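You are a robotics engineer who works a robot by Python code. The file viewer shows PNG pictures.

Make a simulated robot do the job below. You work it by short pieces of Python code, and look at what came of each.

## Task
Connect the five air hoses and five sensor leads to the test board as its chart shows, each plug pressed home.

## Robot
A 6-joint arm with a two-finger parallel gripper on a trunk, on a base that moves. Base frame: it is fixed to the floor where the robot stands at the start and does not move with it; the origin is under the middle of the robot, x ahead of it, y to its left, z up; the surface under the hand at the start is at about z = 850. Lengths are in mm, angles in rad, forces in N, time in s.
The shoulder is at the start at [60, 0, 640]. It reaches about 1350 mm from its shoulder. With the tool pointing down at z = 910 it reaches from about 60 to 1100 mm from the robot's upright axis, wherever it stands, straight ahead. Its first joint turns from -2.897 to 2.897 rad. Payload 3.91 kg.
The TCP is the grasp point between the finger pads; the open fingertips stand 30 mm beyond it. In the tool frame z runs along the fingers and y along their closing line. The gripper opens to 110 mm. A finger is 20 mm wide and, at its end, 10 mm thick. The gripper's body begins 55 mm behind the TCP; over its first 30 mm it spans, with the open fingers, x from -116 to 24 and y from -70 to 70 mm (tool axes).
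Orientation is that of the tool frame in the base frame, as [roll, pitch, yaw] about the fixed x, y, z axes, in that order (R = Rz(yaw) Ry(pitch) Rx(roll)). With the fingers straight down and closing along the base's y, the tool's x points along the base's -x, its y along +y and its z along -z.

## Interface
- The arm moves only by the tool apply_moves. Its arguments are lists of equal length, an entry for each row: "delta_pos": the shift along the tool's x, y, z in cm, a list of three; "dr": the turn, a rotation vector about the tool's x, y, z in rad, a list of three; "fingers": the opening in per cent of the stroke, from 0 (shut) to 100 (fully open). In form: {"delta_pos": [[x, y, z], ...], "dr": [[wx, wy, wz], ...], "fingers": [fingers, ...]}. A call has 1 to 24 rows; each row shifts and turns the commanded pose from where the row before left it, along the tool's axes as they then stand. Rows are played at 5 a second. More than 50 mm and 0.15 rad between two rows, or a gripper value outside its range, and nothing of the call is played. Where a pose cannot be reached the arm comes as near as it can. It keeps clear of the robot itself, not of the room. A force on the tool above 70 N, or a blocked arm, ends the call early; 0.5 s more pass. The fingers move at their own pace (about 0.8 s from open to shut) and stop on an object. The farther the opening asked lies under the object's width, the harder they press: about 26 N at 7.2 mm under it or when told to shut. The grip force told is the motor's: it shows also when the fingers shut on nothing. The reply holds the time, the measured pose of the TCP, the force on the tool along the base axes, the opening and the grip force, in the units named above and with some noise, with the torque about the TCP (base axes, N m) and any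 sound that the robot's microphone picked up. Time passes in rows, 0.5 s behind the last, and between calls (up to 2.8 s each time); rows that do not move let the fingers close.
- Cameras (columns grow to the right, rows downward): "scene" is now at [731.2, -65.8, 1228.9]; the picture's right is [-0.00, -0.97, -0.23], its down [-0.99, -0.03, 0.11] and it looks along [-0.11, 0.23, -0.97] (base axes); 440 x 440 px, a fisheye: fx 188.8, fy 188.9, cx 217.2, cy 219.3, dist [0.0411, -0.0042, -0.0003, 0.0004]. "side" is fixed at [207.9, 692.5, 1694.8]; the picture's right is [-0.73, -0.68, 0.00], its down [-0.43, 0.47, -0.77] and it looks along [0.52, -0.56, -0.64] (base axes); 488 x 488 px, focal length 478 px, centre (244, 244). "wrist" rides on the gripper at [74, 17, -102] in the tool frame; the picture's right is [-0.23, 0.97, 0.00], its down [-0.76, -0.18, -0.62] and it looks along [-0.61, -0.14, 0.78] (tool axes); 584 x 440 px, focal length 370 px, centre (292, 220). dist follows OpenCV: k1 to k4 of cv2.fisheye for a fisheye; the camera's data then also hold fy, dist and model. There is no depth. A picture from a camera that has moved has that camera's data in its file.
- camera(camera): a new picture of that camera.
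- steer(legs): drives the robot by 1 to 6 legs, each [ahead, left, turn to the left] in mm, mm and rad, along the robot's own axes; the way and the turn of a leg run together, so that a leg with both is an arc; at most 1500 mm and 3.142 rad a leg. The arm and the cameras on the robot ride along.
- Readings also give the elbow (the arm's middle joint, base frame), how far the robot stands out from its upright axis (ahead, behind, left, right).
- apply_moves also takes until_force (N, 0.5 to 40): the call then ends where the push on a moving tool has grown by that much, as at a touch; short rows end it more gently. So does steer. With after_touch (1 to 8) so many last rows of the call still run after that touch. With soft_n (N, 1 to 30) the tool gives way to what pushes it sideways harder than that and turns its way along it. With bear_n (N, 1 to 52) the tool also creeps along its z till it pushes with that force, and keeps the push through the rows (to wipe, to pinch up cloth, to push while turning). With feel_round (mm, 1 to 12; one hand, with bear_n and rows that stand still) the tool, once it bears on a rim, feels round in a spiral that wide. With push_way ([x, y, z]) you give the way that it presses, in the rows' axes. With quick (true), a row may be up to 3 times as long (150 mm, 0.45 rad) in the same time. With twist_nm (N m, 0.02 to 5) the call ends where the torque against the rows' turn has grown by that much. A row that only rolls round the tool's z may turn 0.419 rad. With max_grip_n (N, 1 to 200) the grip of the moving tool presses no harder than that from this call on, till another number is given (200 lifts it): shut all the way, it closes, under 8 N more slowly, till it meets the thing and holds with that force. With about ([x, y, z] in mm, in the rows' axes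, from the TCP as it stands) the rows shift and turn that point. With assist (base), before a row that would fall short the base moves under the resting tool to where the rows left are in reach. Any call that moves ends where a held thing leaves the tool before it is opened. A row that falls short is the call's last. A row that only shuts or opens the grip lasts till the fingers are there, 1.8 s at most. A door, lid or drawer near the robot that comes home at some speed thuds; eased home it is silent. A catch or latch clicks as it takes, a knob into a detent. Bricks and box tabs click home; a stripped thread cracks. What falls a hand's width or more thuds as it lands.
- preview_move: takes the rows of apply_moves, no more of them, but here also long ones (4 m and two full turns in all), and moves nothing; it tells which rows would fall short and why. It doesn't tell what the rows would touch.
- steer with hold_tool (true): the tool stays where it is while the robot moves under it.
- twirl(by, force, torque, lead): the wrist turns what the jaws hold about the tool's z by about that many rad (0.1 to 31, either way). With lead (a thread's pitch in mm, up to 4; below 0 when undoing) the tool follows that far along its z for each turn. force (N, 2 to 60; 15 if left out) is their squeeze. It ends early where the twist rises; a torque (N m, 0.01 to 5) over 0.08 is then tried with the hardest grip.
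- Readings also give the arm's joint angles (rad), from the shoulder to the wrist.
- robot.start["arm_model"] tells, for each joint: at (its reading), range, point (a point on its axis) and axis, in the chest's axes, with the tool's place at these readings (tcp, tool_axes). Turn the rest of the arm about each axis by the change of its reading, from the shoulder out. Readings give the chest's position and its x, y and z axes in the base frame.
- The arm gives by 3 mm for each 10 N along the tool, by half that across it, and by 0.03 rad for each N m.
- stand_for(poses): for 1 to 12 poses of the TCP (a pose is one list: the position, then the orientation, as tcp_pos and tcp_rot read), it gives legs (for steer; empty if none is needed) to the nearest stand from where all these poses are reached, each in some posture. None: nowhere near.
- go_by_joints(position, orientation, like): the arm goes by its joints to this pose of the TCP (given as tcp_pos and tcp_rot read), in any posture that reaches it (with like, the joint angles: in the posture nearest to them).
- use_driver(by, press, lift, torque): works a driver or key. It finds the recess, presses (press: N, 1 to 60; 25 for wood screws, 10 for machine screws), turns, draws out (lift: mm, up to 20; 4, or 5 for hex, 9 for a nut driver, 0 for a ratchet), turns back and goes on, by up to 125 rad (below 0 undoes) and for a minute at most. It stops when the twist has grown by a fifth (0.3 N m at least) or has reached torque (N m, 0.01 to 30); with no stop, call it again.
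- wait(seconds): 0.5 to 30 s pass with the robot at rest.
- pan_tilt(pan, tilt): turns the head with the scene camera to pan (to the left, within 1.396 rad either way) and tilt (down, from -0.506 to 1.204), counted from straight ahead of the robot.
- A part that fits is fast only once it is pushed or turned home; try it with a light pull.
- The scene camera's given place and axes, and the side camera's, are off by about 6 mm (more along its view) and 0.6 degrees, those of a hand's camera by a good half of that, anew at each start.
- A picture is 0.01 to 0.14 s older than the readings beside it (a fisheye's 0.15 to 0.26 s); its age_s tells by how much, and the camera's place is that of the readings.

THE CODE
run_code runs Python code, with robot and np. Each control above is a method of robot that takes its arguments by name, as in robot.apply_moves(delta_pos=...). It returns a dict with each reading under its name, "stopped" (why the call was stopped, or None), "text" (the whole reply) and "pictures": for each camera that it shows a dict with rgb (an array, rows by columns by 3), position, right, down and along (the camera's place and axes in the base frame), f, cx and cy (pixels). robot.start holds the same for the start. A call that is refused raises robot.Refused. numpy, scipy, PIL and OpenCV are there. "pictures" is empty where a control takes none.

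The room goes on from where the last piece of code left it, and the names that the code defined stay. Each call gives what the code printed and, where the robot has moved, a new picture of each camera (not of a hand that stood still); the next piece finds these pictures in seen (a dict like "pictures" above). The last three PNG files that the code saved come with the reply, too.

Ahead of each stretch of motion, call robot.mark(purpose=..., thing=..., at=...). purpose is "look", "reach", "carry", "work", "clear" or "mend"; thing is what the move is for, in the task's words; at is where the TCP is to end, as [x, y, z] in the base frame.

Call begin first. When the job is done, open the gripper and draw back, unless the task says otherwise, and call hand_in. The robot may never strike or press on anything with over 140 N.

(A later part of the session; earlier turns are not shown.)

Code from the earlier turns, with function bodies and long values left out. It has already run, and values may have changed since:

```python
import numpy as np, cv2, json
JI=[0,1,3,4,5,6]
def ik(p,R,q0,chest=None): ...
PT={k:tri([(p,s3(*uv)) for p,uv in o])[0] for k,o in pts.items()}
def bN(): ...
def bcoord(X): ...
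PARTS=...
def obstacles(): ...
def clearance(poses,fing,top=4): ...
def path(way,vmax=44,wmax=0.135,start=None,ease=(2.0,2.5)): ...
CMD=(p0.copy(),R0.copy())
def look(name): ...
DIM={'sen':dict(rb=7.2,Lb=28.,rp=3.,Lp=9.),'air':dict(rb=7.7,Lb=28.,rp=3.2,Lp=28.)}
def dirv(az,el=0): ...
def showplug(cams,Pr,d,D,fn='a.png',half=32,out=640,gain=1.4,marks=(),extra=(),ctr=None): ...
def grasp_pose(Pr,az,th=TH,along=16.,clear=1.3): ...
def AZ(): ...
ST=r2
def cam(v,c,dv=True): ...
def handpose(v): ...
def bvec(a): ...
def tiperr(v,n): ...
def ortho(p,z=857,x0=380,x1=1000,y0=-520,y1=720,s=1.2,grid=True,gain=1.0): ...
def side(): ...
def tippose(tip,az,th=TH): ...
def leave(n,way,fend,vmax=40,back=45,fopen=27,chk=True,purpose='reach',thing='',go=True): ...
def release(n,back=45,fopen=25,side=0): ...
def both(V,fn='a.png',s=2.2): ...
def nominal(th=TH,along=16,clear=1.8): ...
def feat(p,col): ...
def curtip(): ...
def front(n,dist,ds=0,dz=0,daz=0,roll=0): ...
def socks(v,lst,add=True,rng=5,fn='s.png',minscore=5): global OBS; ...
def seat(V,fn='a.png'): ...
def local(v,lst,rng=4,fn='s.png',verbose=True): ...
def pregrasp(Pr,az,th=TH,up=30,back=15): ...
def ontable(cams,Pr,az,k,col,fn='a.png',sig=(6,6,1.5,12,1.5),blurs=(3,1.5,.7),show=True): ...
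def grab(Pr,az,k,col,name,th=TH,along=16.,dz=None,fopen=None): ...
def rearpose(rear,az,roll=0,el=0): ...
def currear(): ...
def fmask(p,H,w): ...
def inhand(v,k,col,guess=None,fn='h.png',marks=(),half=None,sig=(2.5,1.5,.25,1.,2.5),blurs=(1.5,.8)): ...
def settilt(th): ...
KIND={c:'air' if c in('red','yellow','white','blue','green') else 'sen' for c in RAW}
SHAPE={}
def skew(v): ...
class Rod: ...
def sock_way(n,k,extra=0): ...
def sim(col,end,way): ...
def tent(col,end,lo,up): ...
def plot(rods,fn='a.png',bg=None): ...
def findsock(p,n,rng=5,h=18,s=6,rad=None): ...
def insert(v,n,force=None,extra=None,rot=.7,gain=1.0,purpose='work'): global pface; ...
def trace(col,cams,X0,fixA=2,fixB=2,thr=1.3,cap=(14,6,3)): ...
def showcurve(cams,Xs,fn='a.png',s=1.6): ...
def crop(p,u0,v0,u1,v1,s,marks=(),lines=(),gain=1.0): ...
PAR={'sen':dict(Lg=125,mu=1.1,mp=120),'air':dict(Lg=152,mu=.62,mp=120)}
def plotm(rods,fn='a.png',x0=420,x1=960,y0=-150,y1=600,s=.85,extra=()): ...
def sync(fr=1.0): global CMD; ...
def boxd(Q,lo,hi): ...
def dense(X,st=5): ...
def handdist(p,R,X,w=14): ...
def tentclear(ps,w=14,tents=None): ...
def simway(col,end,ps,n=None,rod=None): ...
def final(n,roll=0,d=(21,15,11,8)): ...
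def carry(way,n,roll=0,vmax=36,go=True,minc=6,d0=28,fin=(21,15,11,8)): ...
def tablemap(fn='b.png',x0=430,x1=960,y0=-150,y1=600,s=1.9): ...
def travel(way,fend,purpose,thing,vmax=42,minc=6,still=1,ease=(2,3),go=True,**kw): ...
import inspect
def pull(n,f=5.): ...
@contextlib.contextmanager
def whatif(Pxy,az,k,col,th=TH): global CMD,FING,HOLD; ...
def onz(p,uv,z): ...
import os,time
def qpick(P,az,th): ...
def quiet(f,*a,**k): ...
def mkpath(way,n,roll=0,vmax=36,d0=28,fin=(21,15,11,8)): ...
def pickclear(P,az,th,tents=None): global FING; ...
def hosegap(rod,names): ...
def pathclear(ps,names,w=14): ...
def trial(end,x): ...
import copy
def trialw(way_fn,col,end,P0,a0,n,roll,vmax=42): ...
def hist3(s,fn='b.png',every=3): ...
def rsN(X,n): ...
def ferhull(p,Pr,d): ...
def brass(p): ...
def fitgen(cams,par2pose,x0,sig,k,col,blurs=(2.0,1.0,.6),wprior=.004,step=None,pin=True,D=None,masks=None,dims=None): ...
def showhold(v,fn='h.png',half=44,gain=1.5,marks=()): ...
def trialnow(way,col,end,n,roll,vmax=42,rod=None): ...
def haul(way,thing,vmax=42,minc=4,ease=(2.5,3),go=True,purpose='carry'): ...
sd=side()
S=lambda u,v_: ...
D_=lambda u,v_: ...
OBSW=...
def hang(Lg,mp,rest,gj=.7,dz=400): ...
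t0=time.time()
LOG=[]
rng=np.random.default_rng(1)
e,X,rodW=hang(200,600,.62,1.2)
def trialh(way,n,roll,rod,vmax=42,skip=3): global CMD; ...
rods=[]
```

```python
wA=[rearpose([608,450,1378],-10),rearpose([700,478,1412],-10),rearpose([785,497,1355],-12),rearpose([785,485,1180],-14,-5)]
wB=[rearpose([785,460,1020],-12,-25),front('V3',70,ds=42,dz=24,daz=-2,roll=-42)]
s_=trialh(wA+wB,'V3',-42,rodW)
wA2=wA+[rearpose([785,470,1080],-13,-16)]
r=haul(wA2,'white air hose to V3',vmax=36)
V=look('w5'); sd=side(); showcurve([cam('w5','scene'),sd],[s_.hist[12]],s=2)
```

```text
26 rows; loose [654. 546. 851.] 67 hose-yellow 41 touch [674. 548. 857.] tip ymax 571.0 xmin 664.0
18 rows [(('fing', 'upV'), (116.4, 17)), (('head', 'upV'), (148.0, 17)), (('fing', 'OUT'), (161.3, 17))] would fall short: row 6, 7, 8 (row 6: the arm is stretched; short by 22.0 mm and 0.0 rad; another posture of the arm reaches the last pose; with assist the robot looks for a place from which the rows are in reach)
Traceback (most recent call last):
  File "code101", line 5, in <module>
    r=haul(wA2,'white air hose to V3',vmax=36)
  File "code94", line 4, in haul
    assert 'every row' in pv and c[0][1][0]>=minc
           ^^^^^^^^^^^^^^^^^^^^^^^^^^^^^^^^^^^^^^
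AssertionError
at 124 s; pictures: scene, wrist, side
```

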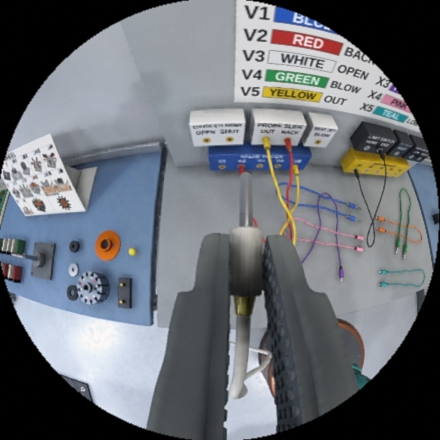

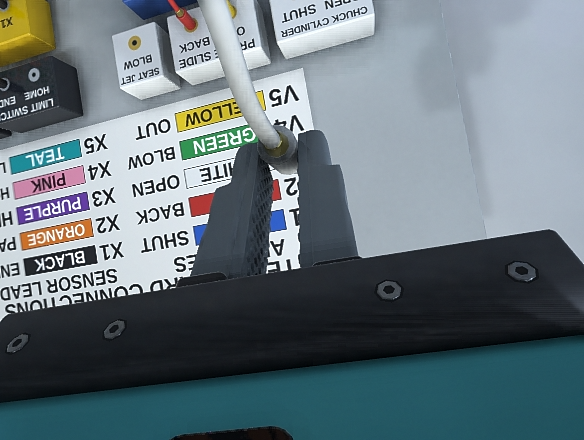

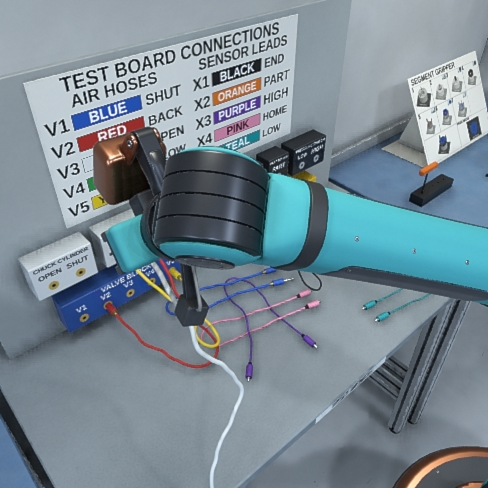

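```python
def qs(ps):
    q=np.array(ST['joint angles']); out=[]
    for p,R in ps: q,e=ik(p,R,q); out.append(np.r_[q[JI],e])
    return np.array(out)
for el,top,td in [(0,[665,470,1395],[745,495,1345]),(15,[670,470,1415],[750,495,1370]),(25,[665,470,1425],[745,495,1385])]:
    wA=[rearpose([606,450,1378+el],-10,0,el*.5),rearpose(top,-10,0,el),rearpose(td,-10,0,el),rearpose([780,487,1180],-14,-5,el*.3)]
    s_=trialh(wA+wB,'V3',-42,rodW,vmax=36,skip=4); Q=qs(s_.ps); print(el,'elbow min',Q[:,2].min().round(2),'q5',Q[:,4].min().round(2),Q[:,4].max().round(2),'q4',Q[:,3].min().round(2),Q[:,3].max().round(2),'err',Q[:,-1].max().round(3),'tip',[X[-1].round(0).tolist() for X in s_.hist[:5]])
```

```text
27 rows; loose [604. 528. 851.] 79 hose-yellow 30 touch [619. 540. 860.] tip ymax 554.0 xmin 609.0
0 elbow min 0.28 q5 1.1 1.71 q4 -1.18 -0.66 err 0.0 tip [[591.0, 531.0, 881.0], [619.0, 540.0, 860.0], [619.0, 540.0, 850.0], [619.0, 540.0, 847.0], [619.0, 540.0, 844.0]]
29 rows; loose [632. 534. 851.] 72 hose-yellow 35 touch [647. 538. 862.] tip ymax 560.0 xmin 640.0
15 elbow min 0.63 q5 1.1 1.51 q4 -1.18 -0.74 err 0.0 tip [[590.0, 520.0, 895.0], [620.0, 530.0, 883.0], [647.0, 538.0, 862.0], [650.0, 539.0, 850.0], [650.0, 539.0, 847.0]]
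29 rows; loose [641. 535. 851.] 70 hose-yellow 36 touch [651. 535. 870.] tip ymax 560.0 xmin 650.0
25 elbow min 0.79 q5 1.1 1.48 q4 -1.18 -0.74 err 0.0 tip [[590.0, 515.0, 898.0], [622.0, 526.0, 888.0], [651.0, 535.0, 870.0], [660.0, 536.0, 851.0], [660.0, 536.0, 847.0]]
at 124 s; pictures: none, as the robot has not moved
```

```python
el=20
wA=[rearpose([606,450,1398],-10,0,el*.5),rearpose([672,472,1424],-10,0,el),rearpose([752,497,1380],-10,0,el),rearpose([782,487,1180],-14,-5,el*.3)]
s_=trialh(wA+wB,'V3',-42,rodW,vmax=36,skip=4)
r=haul(wA+[rearpose([785,472,1080],-13,-16)],'white air hose to V3',vmax=36)
V=look('w5'); sd=side(); showcurve([cam('w5','scene'),sd],[s_.hist[13]],s=2)
```

```text
29 rows; loose [641. 537. 851.] 70 hose-yellow 37 touch [652. 539. 870.] tip ymax 562.0 xmin 651.0
18 rows [(('fing', 'upV'), (116.6, 17)), (('head', 'upV'), (148.6, 17)), (('fing', 'OUT'), (162.9, 17))] every row is in reach
t 128.1 tcp [ 780.8  479.4 1101.3] err [-0.45  0.36  0.61] [0.22 0.07 0.11] F [0.9, -0.8, -0.2] w 13.3 26.2 | None | ["joints allow a turn about the tool's z of: [1.92, -3.84]"]
at 128 s; pictures: scene, wrist, side, a.png
```

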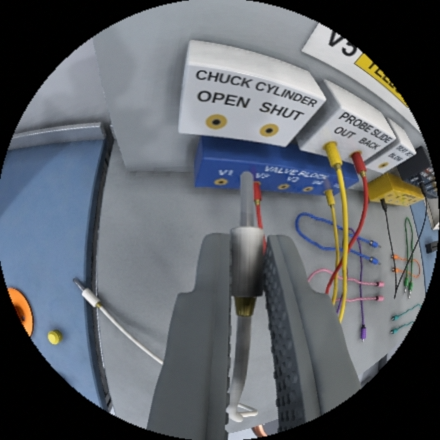

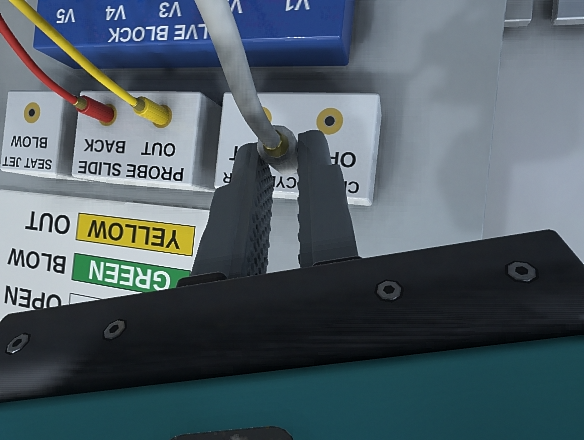

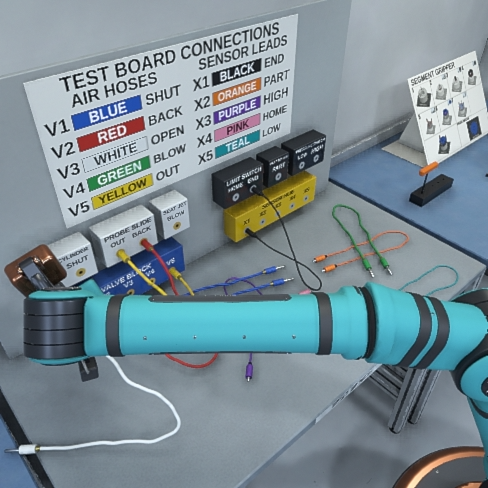

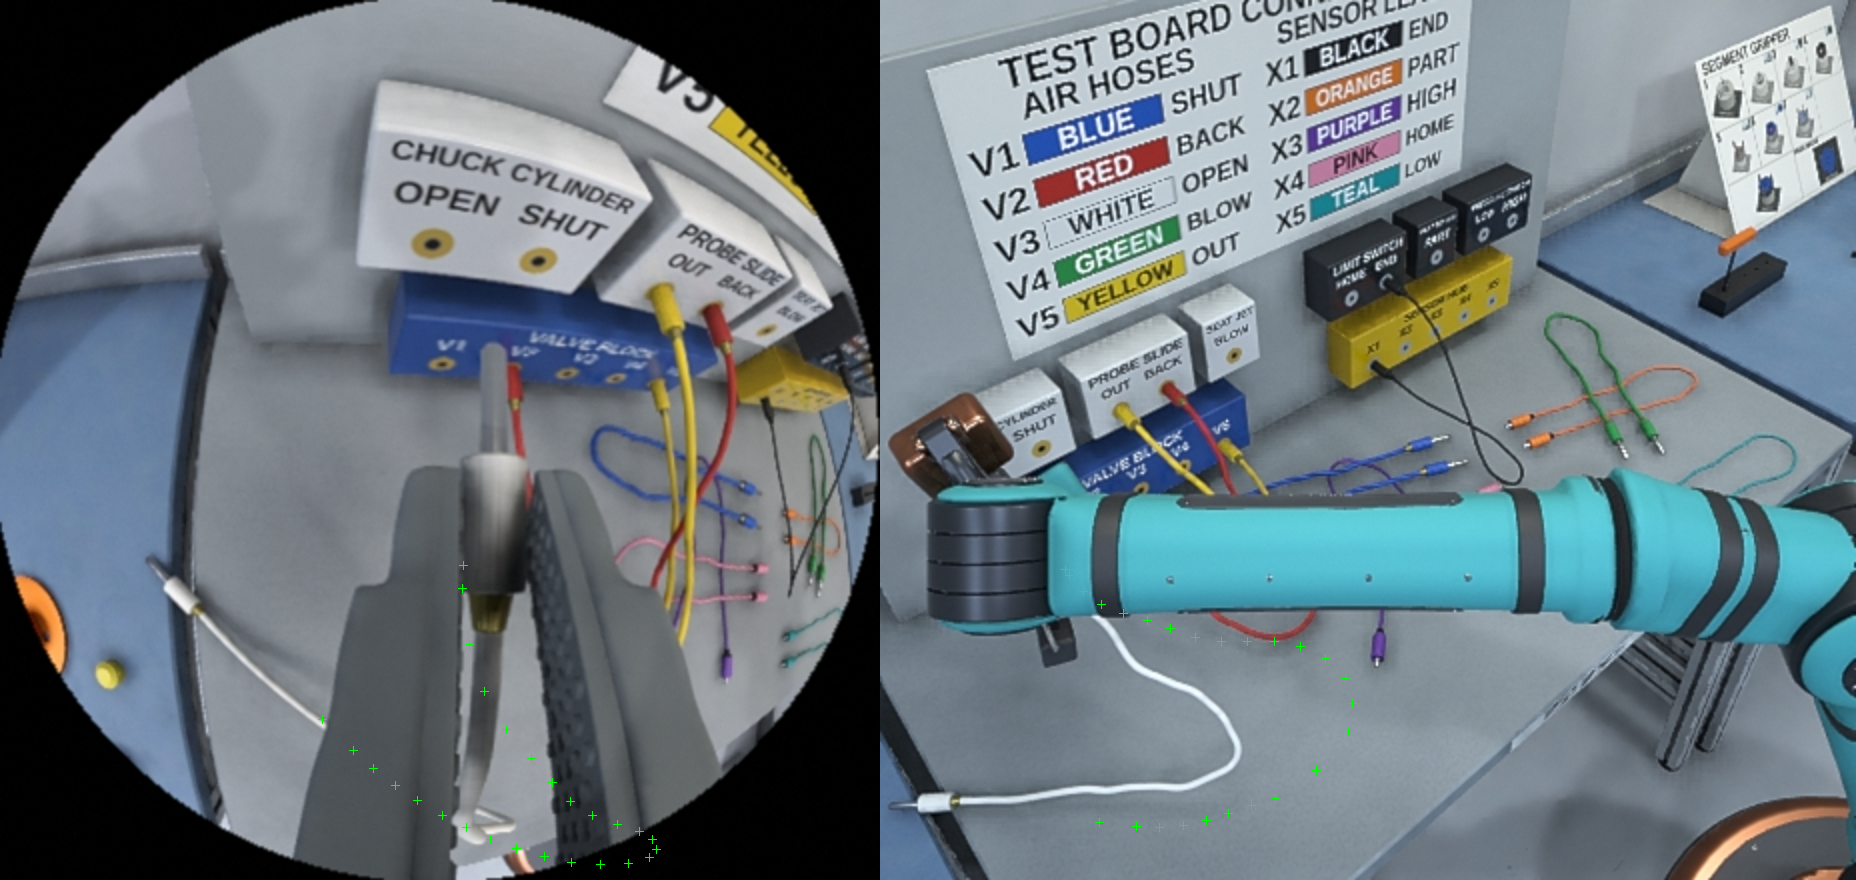

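```python
print(onz(sd,[38,449],857),onz(sd,[6,451],857))
r=carry([rearpose([784,425,1025],-11,-28),front('V3',70,ds=42,dz=28,daz=-2,roll=-42)],'V3',-42)
v='w6'; V=look(v)
local(v,[('scene','V3'),('scene','V4'),('scene','V1'),('wrist','V4'),('wrist','V1'),('wrist','V3'),('wrist','SHUT')])
print(inhand(v,'air','white',marks=[PT['V3']],half=48,sig=(1,1,.25,1,.8))); print(tiperr(v,'V3'))
```

```text
[763.73 621.31 857.  ] [801.96 661.56 857.  ]
13 rows [(('fing', 'V2'), (23.7, 12)), (('fing', 'valve'), (40.9, 12)), (('body', 'table'), (41.8, 8))] every row is in reach
red . . . . . 35p 13f 16f 20f 20f 20f 19f 19f
yellow . . . . . . . 14b -3b -5b -5b -5b -5b
t 131.4 tcp [842.  324.2 926.1] err [0.73 1.9  0.5 ] [ 0.14 -0.01 -0.18] F [0.0, 0.5, -1.1] w 13.3 26.0 | None | ["joints allow a turn about the tool's z of: [2.094, -3.84]"]
local w6 [('s', 'V3'), ('s', 'V4'), ('w', 'V4')] dv [-0.33  0.22  0.2 ] [ 0.02 -0.    0.  ] dh [-0.21 -0.33  0.37] res px [0.1, 0.0, 0.1, 0.1, 0.3, -0.0]
change fwd,up,side,yaw,pitch [-0.67  0.05  0.07 -0.69  0.1 ] score 3.35
hold rear [13.32  0.16 17.49] tilt 49.2 yaw -0.7
(array([844.59, 309.76, 910.18]), array([-7.1,  0.6]))
[-8.56  1.66  1.15]
at 132 s; pictures: scene, wrist, side, s.png, h.png
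```

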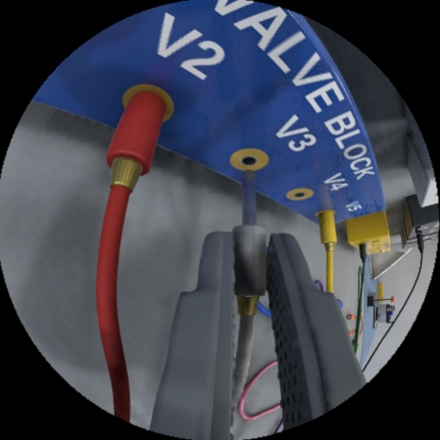

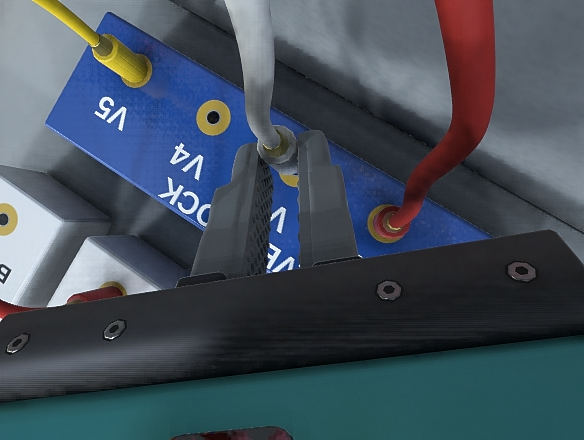

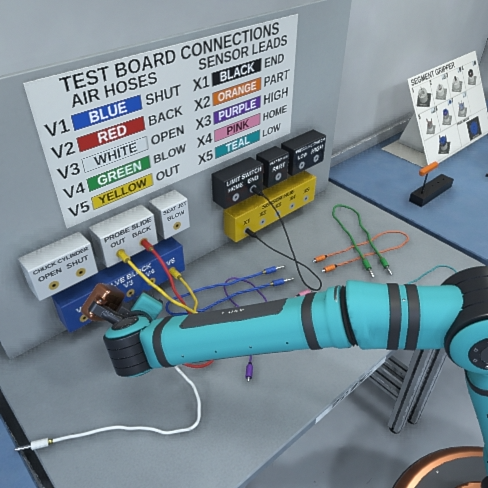

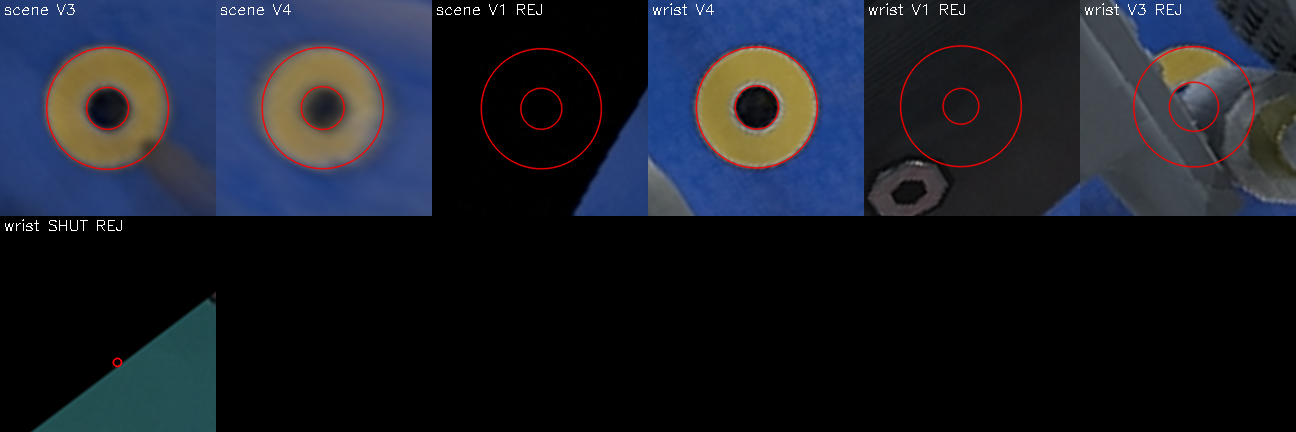

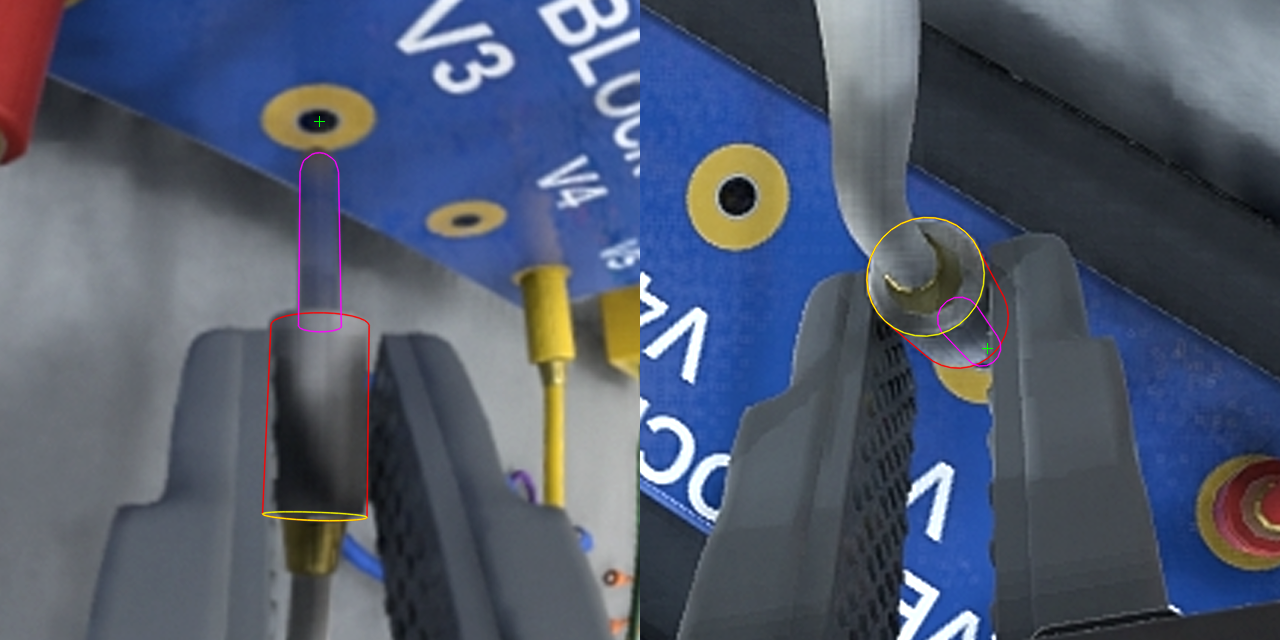

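```python
r,dep=insert(v,'V3',gain=.85)
if 'snap' in r['text']: pull('V3',5)
seat(look('w7')); tablemap('b.png',430,980,-100,720,1.7)
```

```text
err [-8.56  1.41  0.98] turn [0.05 0.43 0.51] 14 rows
t 134.9 tcp [877.9 318.7 925.7] err [-7.66  1.31  0.11] [0.21 0.33 0.2 ] F [-3.0, 1.7, -0.3] w 13.3 26.3 | stopped in row 14: the force on the tool changed by as much as was asked; the commanded pose now lies on the row's line, as far along as the tool got | ["joints allow a turn about the tool's z of: [2.094, -3.84]", 'heard: snap', "stopped in row 14: the force on the tool changed by as much as was asked; the commanded pose now lies on the row's line, as far along as the tool got"]
depth [27.74  0.45  0.11] of 29.5
t 136.2 tcp [877.6 318.3 925.5] err [ 5.07 -1.   -0.2 ] [ 0.1  -0.34  0.51] F [-0.6, 0.6, -0.6] w 13.3 25.3 | stopped in row 4: the force on the tool changed by as much as was asked; the commanded pose now lies on the row's line, as far along as the tool got | ["joints allow a turn about the tool's z of: [2.094, -3.84]", "stopped in row 4: the force on the tool changed by as much as was asked; the commanded pose now lies on the row's line, as far along as the tool got"]
pull: moved [-0.25 -0.43 -0.2 ] force along n -3.2 -> -0.7
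at 136 s; pictures: scene, wrist, side, a.png, b.png
```

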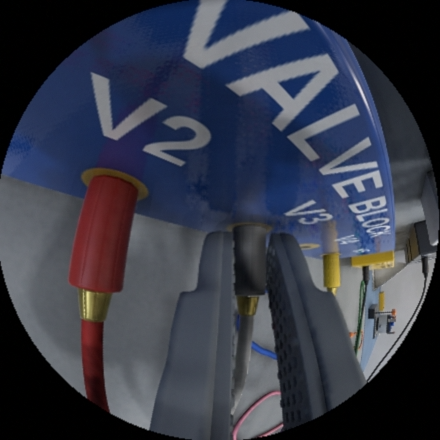

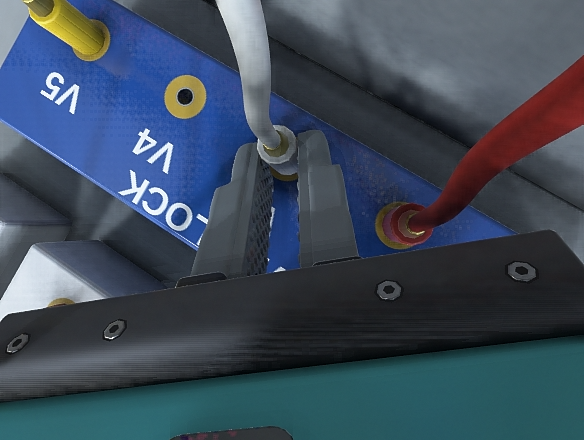

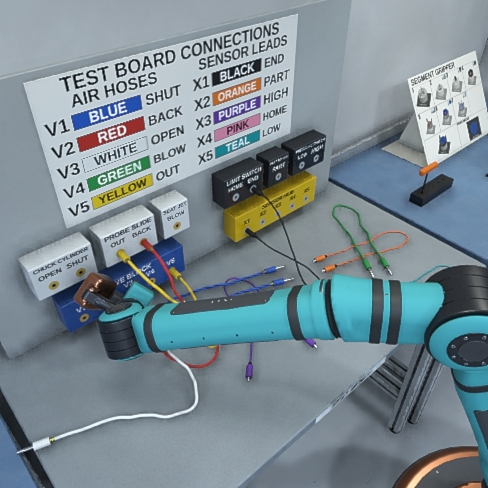

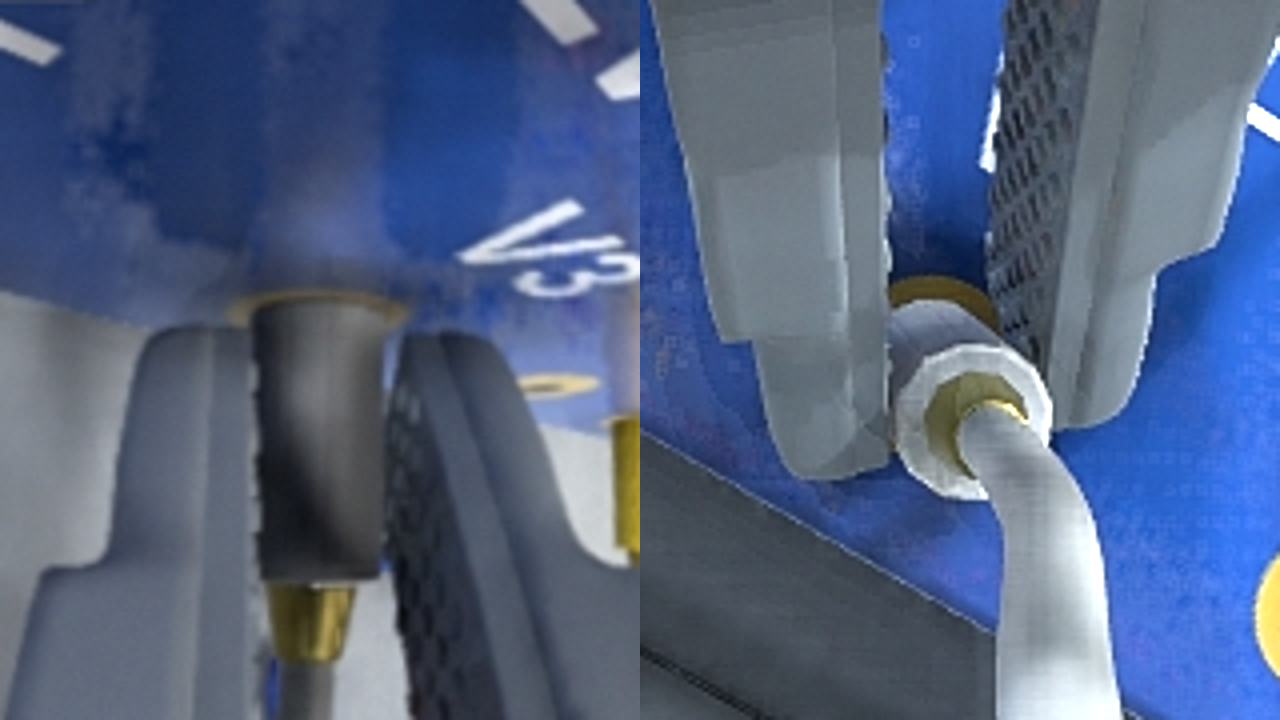

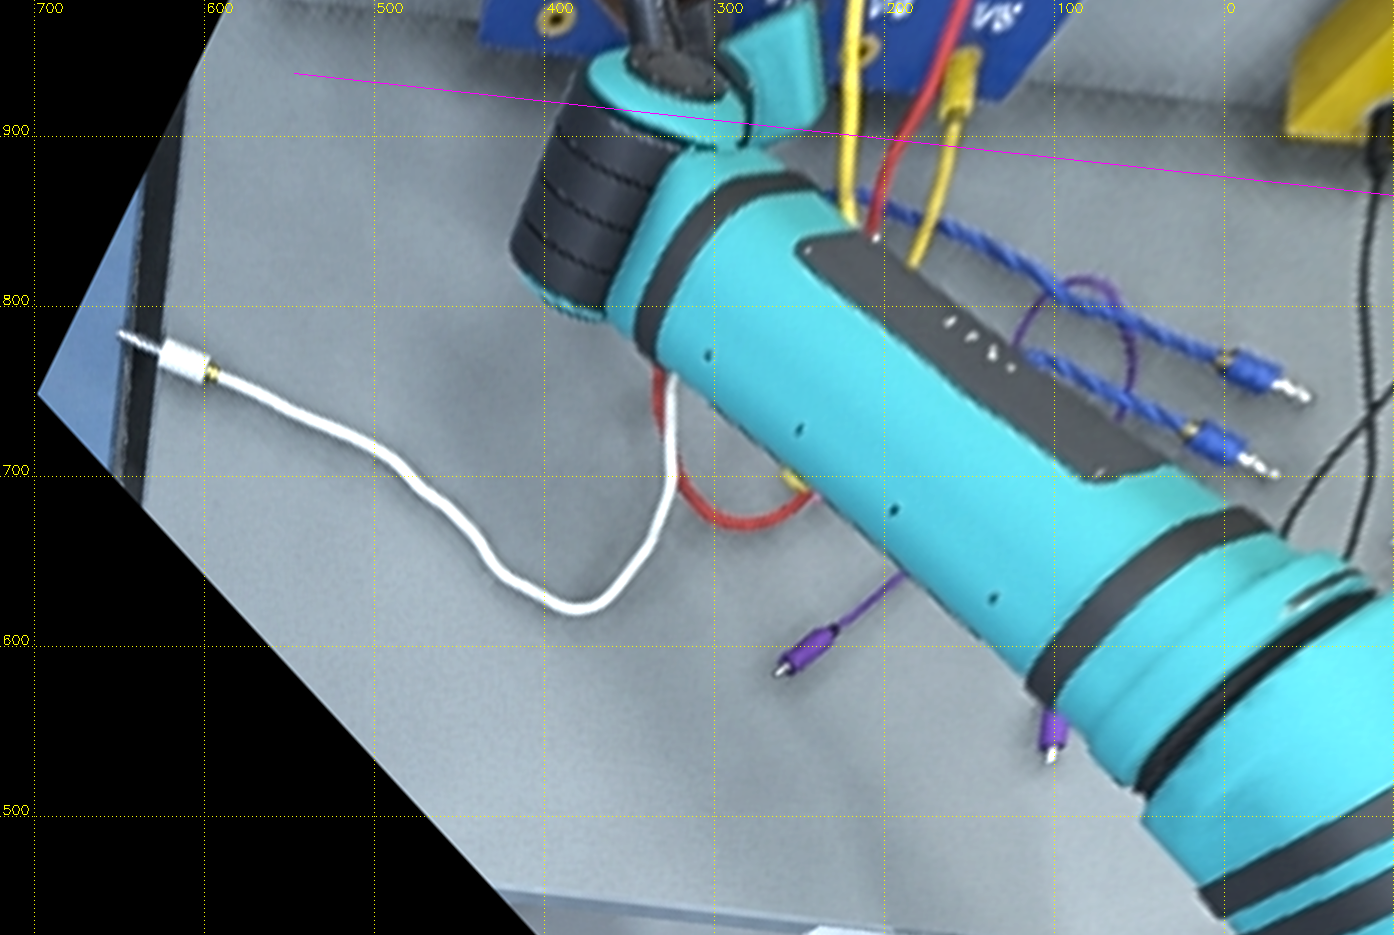

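```python
local('w7',[('wrist','V4')]); print(inhand('w7','air','white',marks=[PT['V3']],half=48,sig=(1,1,.25,1,.8))); print(tiperr('w7','V3'))
print(obstacles().keys(), PARTS.keys())
for P0 in [(767,-7),(724,16)]:
  for a,th in [(-114,50),(-114,46),(-104,50),(-96,50)]:
    ps=[pregrasp(P0,a,th),grasp_pose(np.array([*P0,857.]),a,th,15)]; print(P0,a,th,[c for c in clearance(ps,26,7) if c[0][1]!='table'][:3],round(qpick(P0,a,th)[1],2)); tentclear(ps,29)
```

```text
local w7 [('w', 'V4')] dv [-0.02 -0.08  0.48] [-0. -0. -0.] dh [0. 0. 0.] res px [-0.0, 0.0]
change fwd,up,side,yaw,pitch [ 0.08 -0.04 -0.03 -1.57 -0.28] score 3.65
hold rear [13.27  0.19 17.55] tilt 49.5 yaw -1.6
(array([880.77, 303.73, 909.74]), array([-6.7,  0.5]))
[28.07  0.02  0.62]
dict_keys(['valve', 'hub', 'upV', 'upX', 'board', 'table', 'X1', 'END', 'V2', 'BACK', 'V5', 'OUT']) dict_keys(['head', 'wcam', 'body', 'wrist'])
(767, -7) -114 50 [(('wrist', 'upV'), (-8.3, 0)), (('wrist', 'valve'), (17.8, 1)), (('wcam', 'valve'), (21.3, 0))] 0.28
red 34w .
black -1p 23h
yellow 35c .
(767, -7) -114 46 [(('wrist', 'upV'), (-5.1, 0)), (('body', 'upX'), (20.7, 0)), (('wcam', 'valve'), (22.7, 0))] 0.32
black 2p 15h
yellow 37c .
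(767, -7) -104 50 [(('wrist', 'upV'), (22.4, 0)), (('wcam', 'V5'), (30.9, 0)), (('wrist', 'BACK'), (31.9, 0))] 0.39
red 30w .
black -2p 20h
yellow 32c .
(767, -7) -96 50 [(('wcam', 'V5'), (37.2, 0)), (('wrist', 'BACK'), (44.1, 0)), (('body', 'hub'), (44.7, 1))] 0.48
red 34w .
black -1p 17h
yellow 32c .
(724, 16) -114 50 [(('wrist', 'BACK'), (30.8, 0)), (('wcam', 'V5'), (33.6, 0)), (('wrist', 'upV'), (37.0, 0))] 0.28
red 22w 30w
black 13p 15h
yellow 26c .
(724, 16) -114 46 [(('wcam', 'V5'), (35.1, 0)), (('wrist', 'upV'), (40.2, 0)), (('wrist', 'BACK'), (45.0, 0))] 0.32
red 37w .
black 14p 8h
yellow 27c .
(724, 16) -104 50 [(('wrist', 'BACK'), (48.5, 0)), (('wcam', 'V5'), (51.4, 0)), (('wrist', 'upV'), (67.7, 0))] 0.38
red 27w 30w
black 13p 12h
yellow 26c 39c
(724, 16) -96 50 [(('wrist', 'BACK'), (69.2, 0)), (('wcam', 'V5'), (74.3, 0)), (('body', 'X1'), (85.1, 1))] 0.47
red 37w 37w
black 14p 9h
yellow 27c .
at 136 s; pictures: s.png, h.png
```

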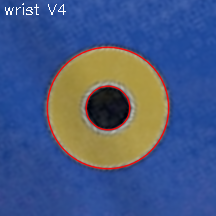

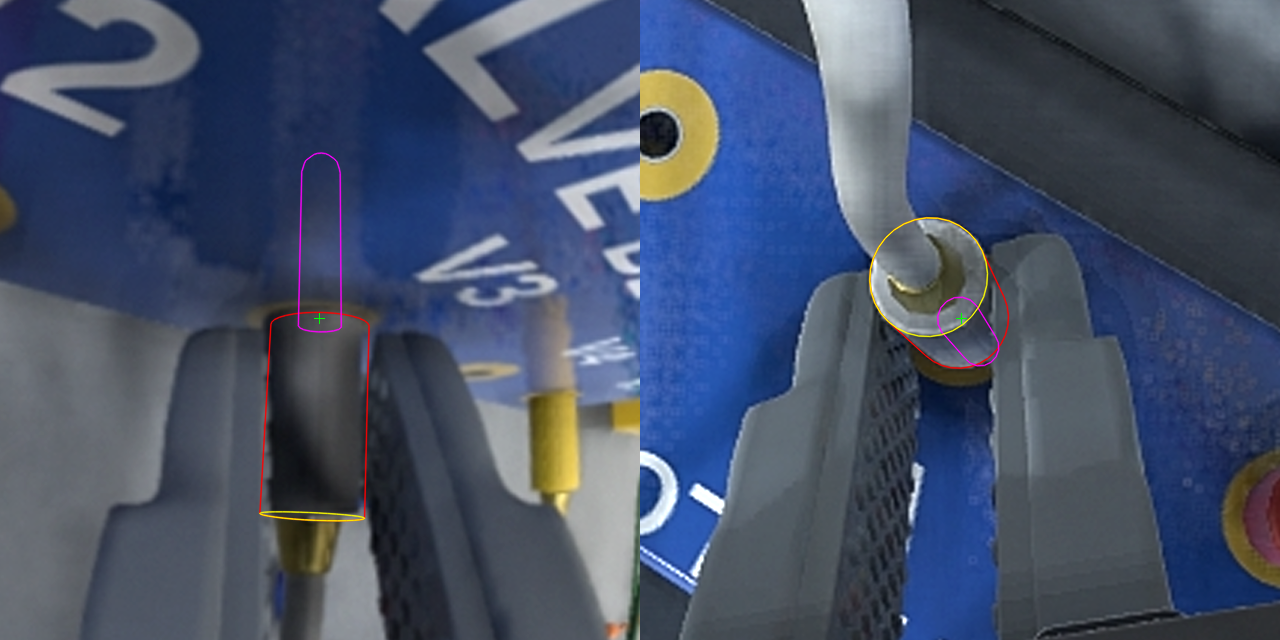

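```python
def seatfit(v,n,col,k=None,cams=('scene','wrist'),fn='a.png',show=True):
    k=k or KIND[col]; D=DIM[k]; cs=[cam(v,c) for c in cams]; P0=PT[n]-D['Lb']*bN()
    pp=lambda x:(P0+bvec(x[:3]),dirv(AZ()+x[3],x[4]))
    x,s=fitgen(cs,pp,np.zeros(5),(3,1.,1.,1.,1.),k,col,(1.5,.8),pin=False); P,d=pp(x); print(n,col,'rear offset n,s,z',x[:3],'ang',x[3:],'score',round(s,2))
    if show: showplug(cs,P,d,D,fn,half=36,gain=1.4,marks=[PT[n]])
    return x
seatfit('w7','V2','red'); seatfit('w7','V5','yellow',fn='b.png')
H=handpose('w7'); print('white',(bcoord(H['p']+H['R']@HOLD['r'])-bcoord(PT['V3']-27.5*bN()))[0])
```

```text
V2 red rear offset n,s,z [-1.1   1.11 -0.99] ang [1.21 2.33] score 2.51
V5 yellow rear offset n,s,z [-0.48  0.9   0.17] ang [-0.53  0.47] score 3.53
white [-1.42  0.38  0.09]
at 136 s; pictures: a.png, b.png
```

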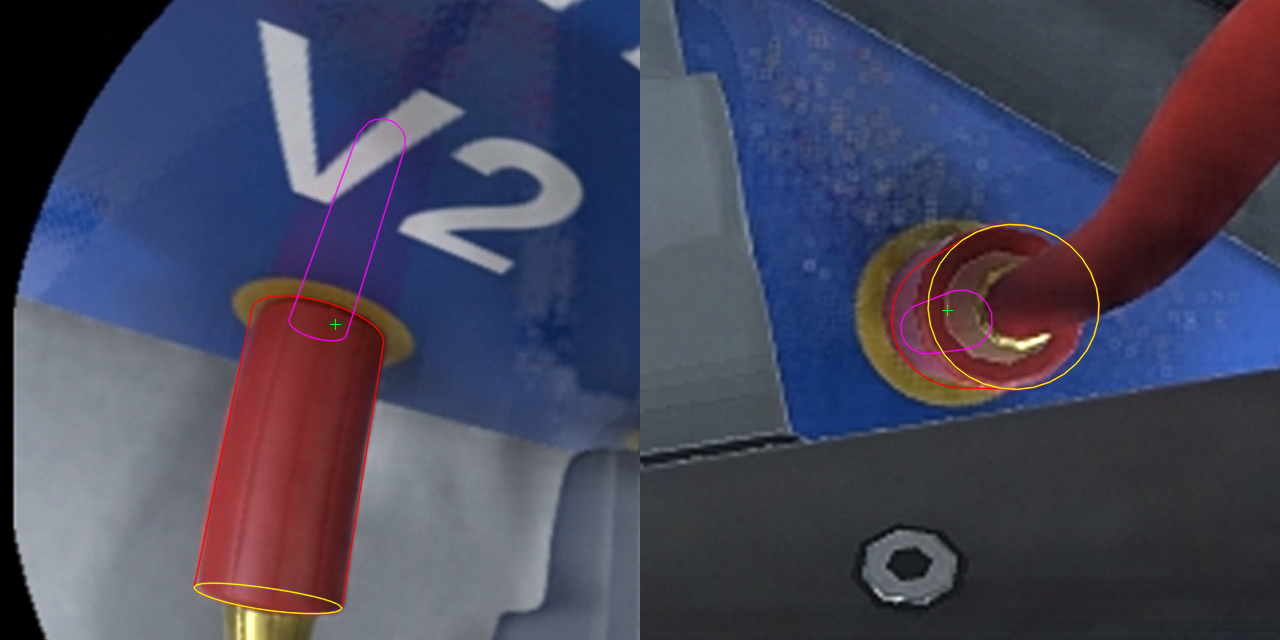

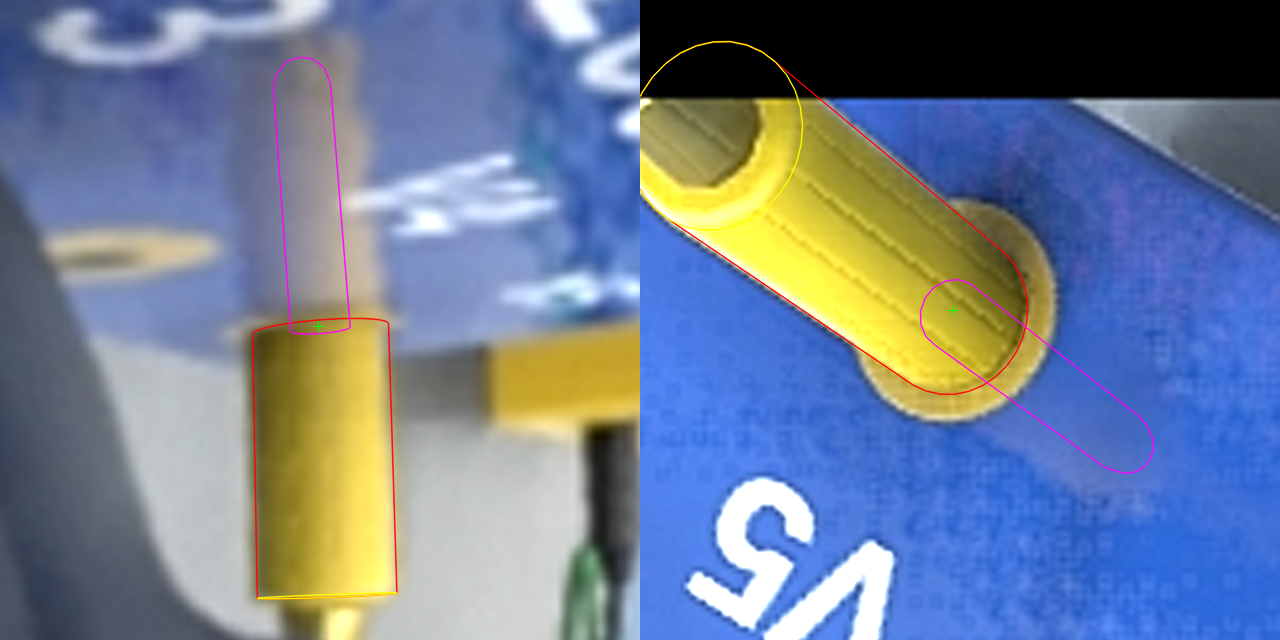

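```python
import textwrap
src=textwrap.dedent(inspect.getsource(Rod.step))
if 'POSTS' not in src:
    src=src.replace("        if endpose is not None:","""        for (px_,py_,pr_,pz_) in POSTS:
            dv=X[:,:2]-[px_,py_]; dd=np.linalg.norm(dv,axis=1); c=(dd<pr_)&(X[:,2]<pz_); c[:2]=False
            if c.any():
                nn=np.c_[dv[c]/dd[c,None],np.zeros(c.sum())]; F[c]-=20*(pr_-dd[c])[:,None]*nn; W[c]+=20*nn[:,:,None]*nn[:,None,:]
        if endpose is not None:""")
    POSTS=[]; exec(src,globals()); Rod.step=step
PA0={'Lg':152,'mu':.62,'mp':120}; PA1=dict(Lg=200,mu=.3,mp=600,rest=.62,gj=1.2)
print(SHAPE['blue'].round(0))
POSTS=[(705,275,38,945)]
rods=[]
for end,(P0,a0) in enumerate([((767,-7),-114),((724,16),-114)]):
  for pa in (PA0,PA1):
    PAR['air']=pa
    rods.append(trialw(lambda c:[rearpose(c+[-6,8,40],a0+8),rearpose([660,90,960],-85),rearpose([575,230,985],-60),rearpose([600,380,980],-30),rearpose([720,430,950],-12)],'blue',end if np.linalg.norm(SHAPE['blue'][0,:2]-[767,-7])<20 else 1-end,P0,a0,'V1',0))
quiet(plotm,rods,'a.png',y0=-150,y1=600); hist3(rods[0],every=3)
```

```text
[[767.  -7. 854.]
 [789.  42. 854.]
 [804.  75. 854.]
 [816. 100. 854.]
 [841. 141. 854.]
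 [862. 190. 854.]
 [868. 223. 854.]
 [856. 244. 854.]
 [833. 246. 854.]
 [808. 223. 854.]
 [786. 190. 854.]
 [770. 133. 854.]
 [753.  84. 854.]
 [724.  16. 854.]]
25 rows; loose [579. 166. 856.] -141 hand-tent -3 hose-yellow 4
25 rows; loose [657.  95. 851.] -86 hand-tent -3 hose-yellow 7
24 rows; loose [622. 301. 853.] -130 hand-tent 4 hose-yellow 34
24 rows; loose [836. 594. 851.] 22 hand-tent 4 hose-yellow 24
at 136 s; pictures: a.png, b.png
```

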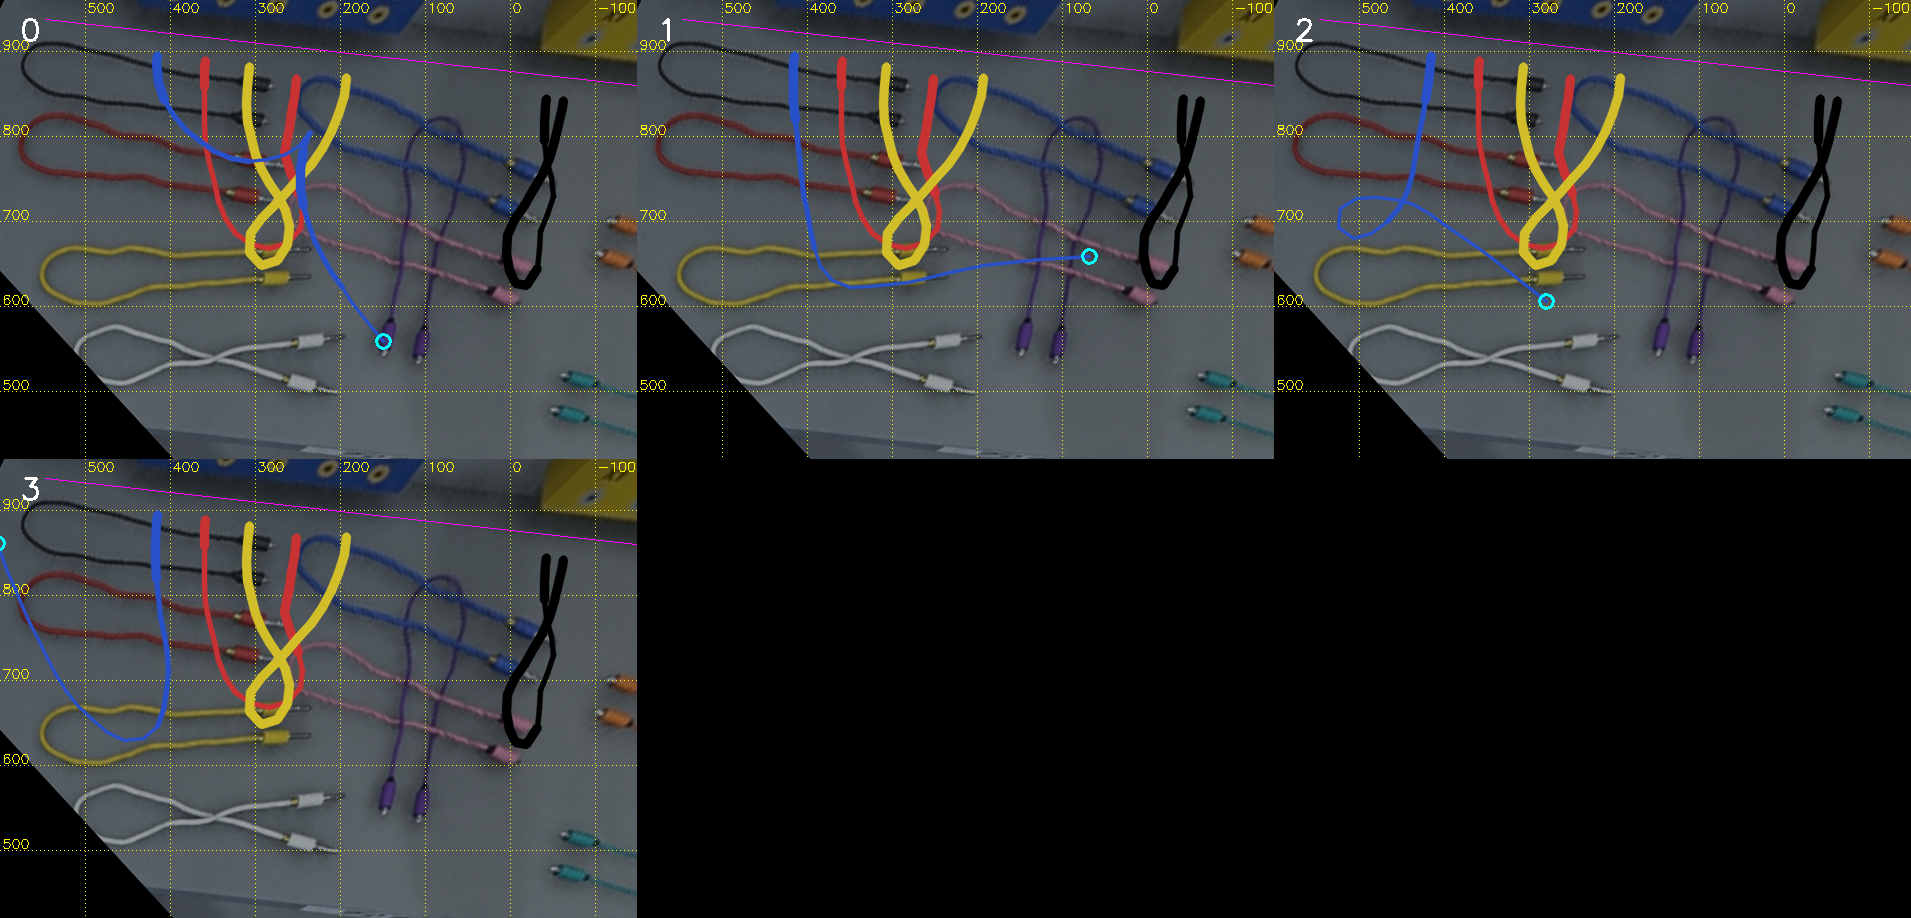

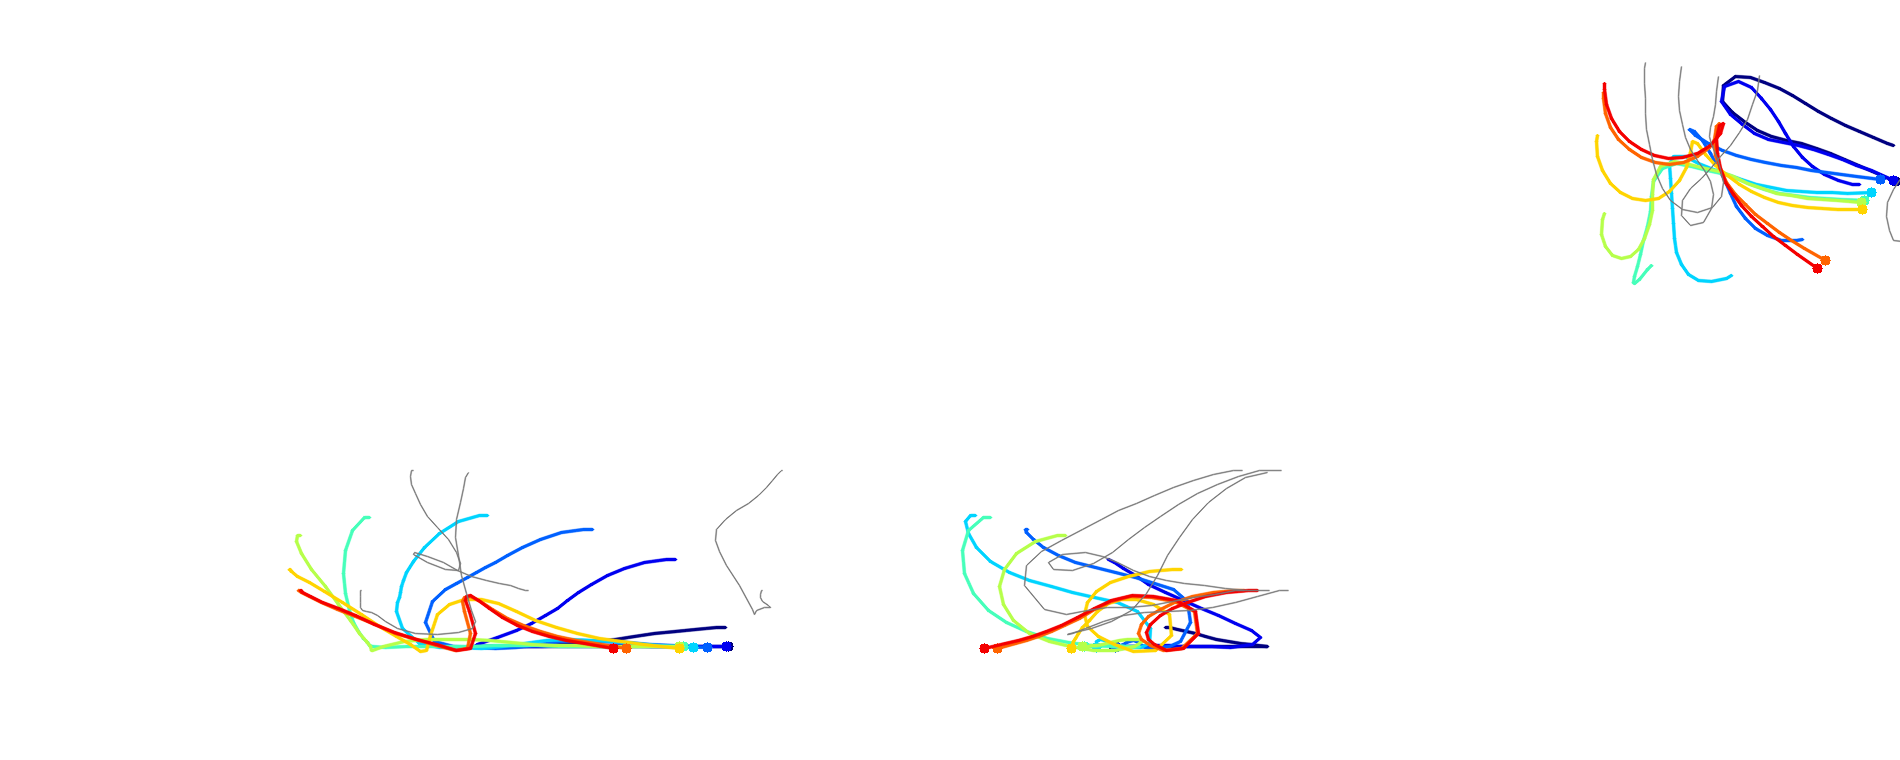

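```python
POSTS=[]
el=20
wA_=[rearpose([672,472,1424],-10,0,el),rearpose([752,497,1380],-10,0,el),rearpose([782,487,1180],-14,-5,el*.3),rearpose([785,472,1080],-13,-16)]
wB_=[rearpose([784,425,1025],-11,-28),front('V3',70,ds=42,dz=28,daz=-2,roll=-42),front('V3',28,roll=-42)]
WOBS=np.array([[760,595],[740,550],[712,497],[680,455],[642,424],[621,380],[660,338],[720,326]],float)
def land(pa):
    global CMD
    sv=CMD; s=Rod('white',0,**pa); s.carry([(575,360,1120,-52),(600,445,1500,-10)],ds=25,da=8)
    try:
        CMD=rearpose([600,445,1500],-10); s=simway('white',0,[wA_[0]]*3+path(wA_[1:],vmax=50,start=wA_[0]),rod=s); a=s.loose(); t=s.X()[-1]
        CMD=wA_[-1]; s=simway('white',0,path(wB_,vmax=50),'V3',rod=s); b=s.loose()
    finally: CMD=sv
    e=np.linalg.norm(WOBS[:,None]-dense(s.X())[None,:,:2],axis=2).min(1)
    print(pa,'mid',s.hist and a[0].round(0),round(a[1]),'end',b[0].round(0),round(b[1]),'shape err',e.round(0)); return s
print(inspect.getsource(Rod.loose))
for pa in [PA0,dict(PA0,mu=.3),dict(PA0,mp=300,mu=.3),dict(PA1,mu=.3),dict(PA1,mu=.15),dict(Lg=175,mu=.3,mp=350,rest=.85,gj=1.)]: land(pa)
print('observed mid (764,621) az 46; end (765,600) az 66')
```

```text
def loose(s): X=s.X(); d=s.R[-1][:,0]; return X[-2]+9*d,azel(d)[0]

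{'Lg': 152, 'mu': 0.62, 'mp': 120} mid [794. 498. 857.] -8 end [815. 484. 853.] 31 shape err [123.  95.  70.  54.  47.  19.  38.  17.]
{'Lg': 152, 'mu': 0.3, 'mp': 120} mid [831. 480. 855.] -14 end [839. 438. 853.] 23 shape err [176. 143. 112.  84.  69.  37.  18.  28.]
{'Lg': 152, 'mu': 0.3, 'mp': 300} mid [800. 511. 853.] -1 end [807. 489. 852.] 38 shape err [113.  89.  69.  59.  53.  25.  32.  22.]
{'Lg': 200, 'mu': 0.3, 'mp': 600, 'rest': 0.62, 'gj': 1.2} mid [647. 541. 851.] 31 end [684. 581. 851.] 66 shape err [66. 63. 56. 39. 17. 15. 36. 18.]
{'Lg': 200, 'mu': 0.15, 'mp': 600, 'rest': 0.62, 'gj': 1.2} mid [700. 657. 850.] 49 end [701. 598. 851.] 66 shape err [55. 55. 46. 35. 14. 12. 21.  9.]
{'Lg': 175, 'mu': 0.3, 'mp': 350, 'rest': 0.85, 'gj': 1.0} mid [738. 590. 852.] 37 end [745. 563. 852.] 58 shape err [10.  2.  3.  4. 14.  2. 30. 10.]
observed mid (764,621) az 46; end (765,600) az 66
at 136 s; pictures: none, as the robot has not moved
```

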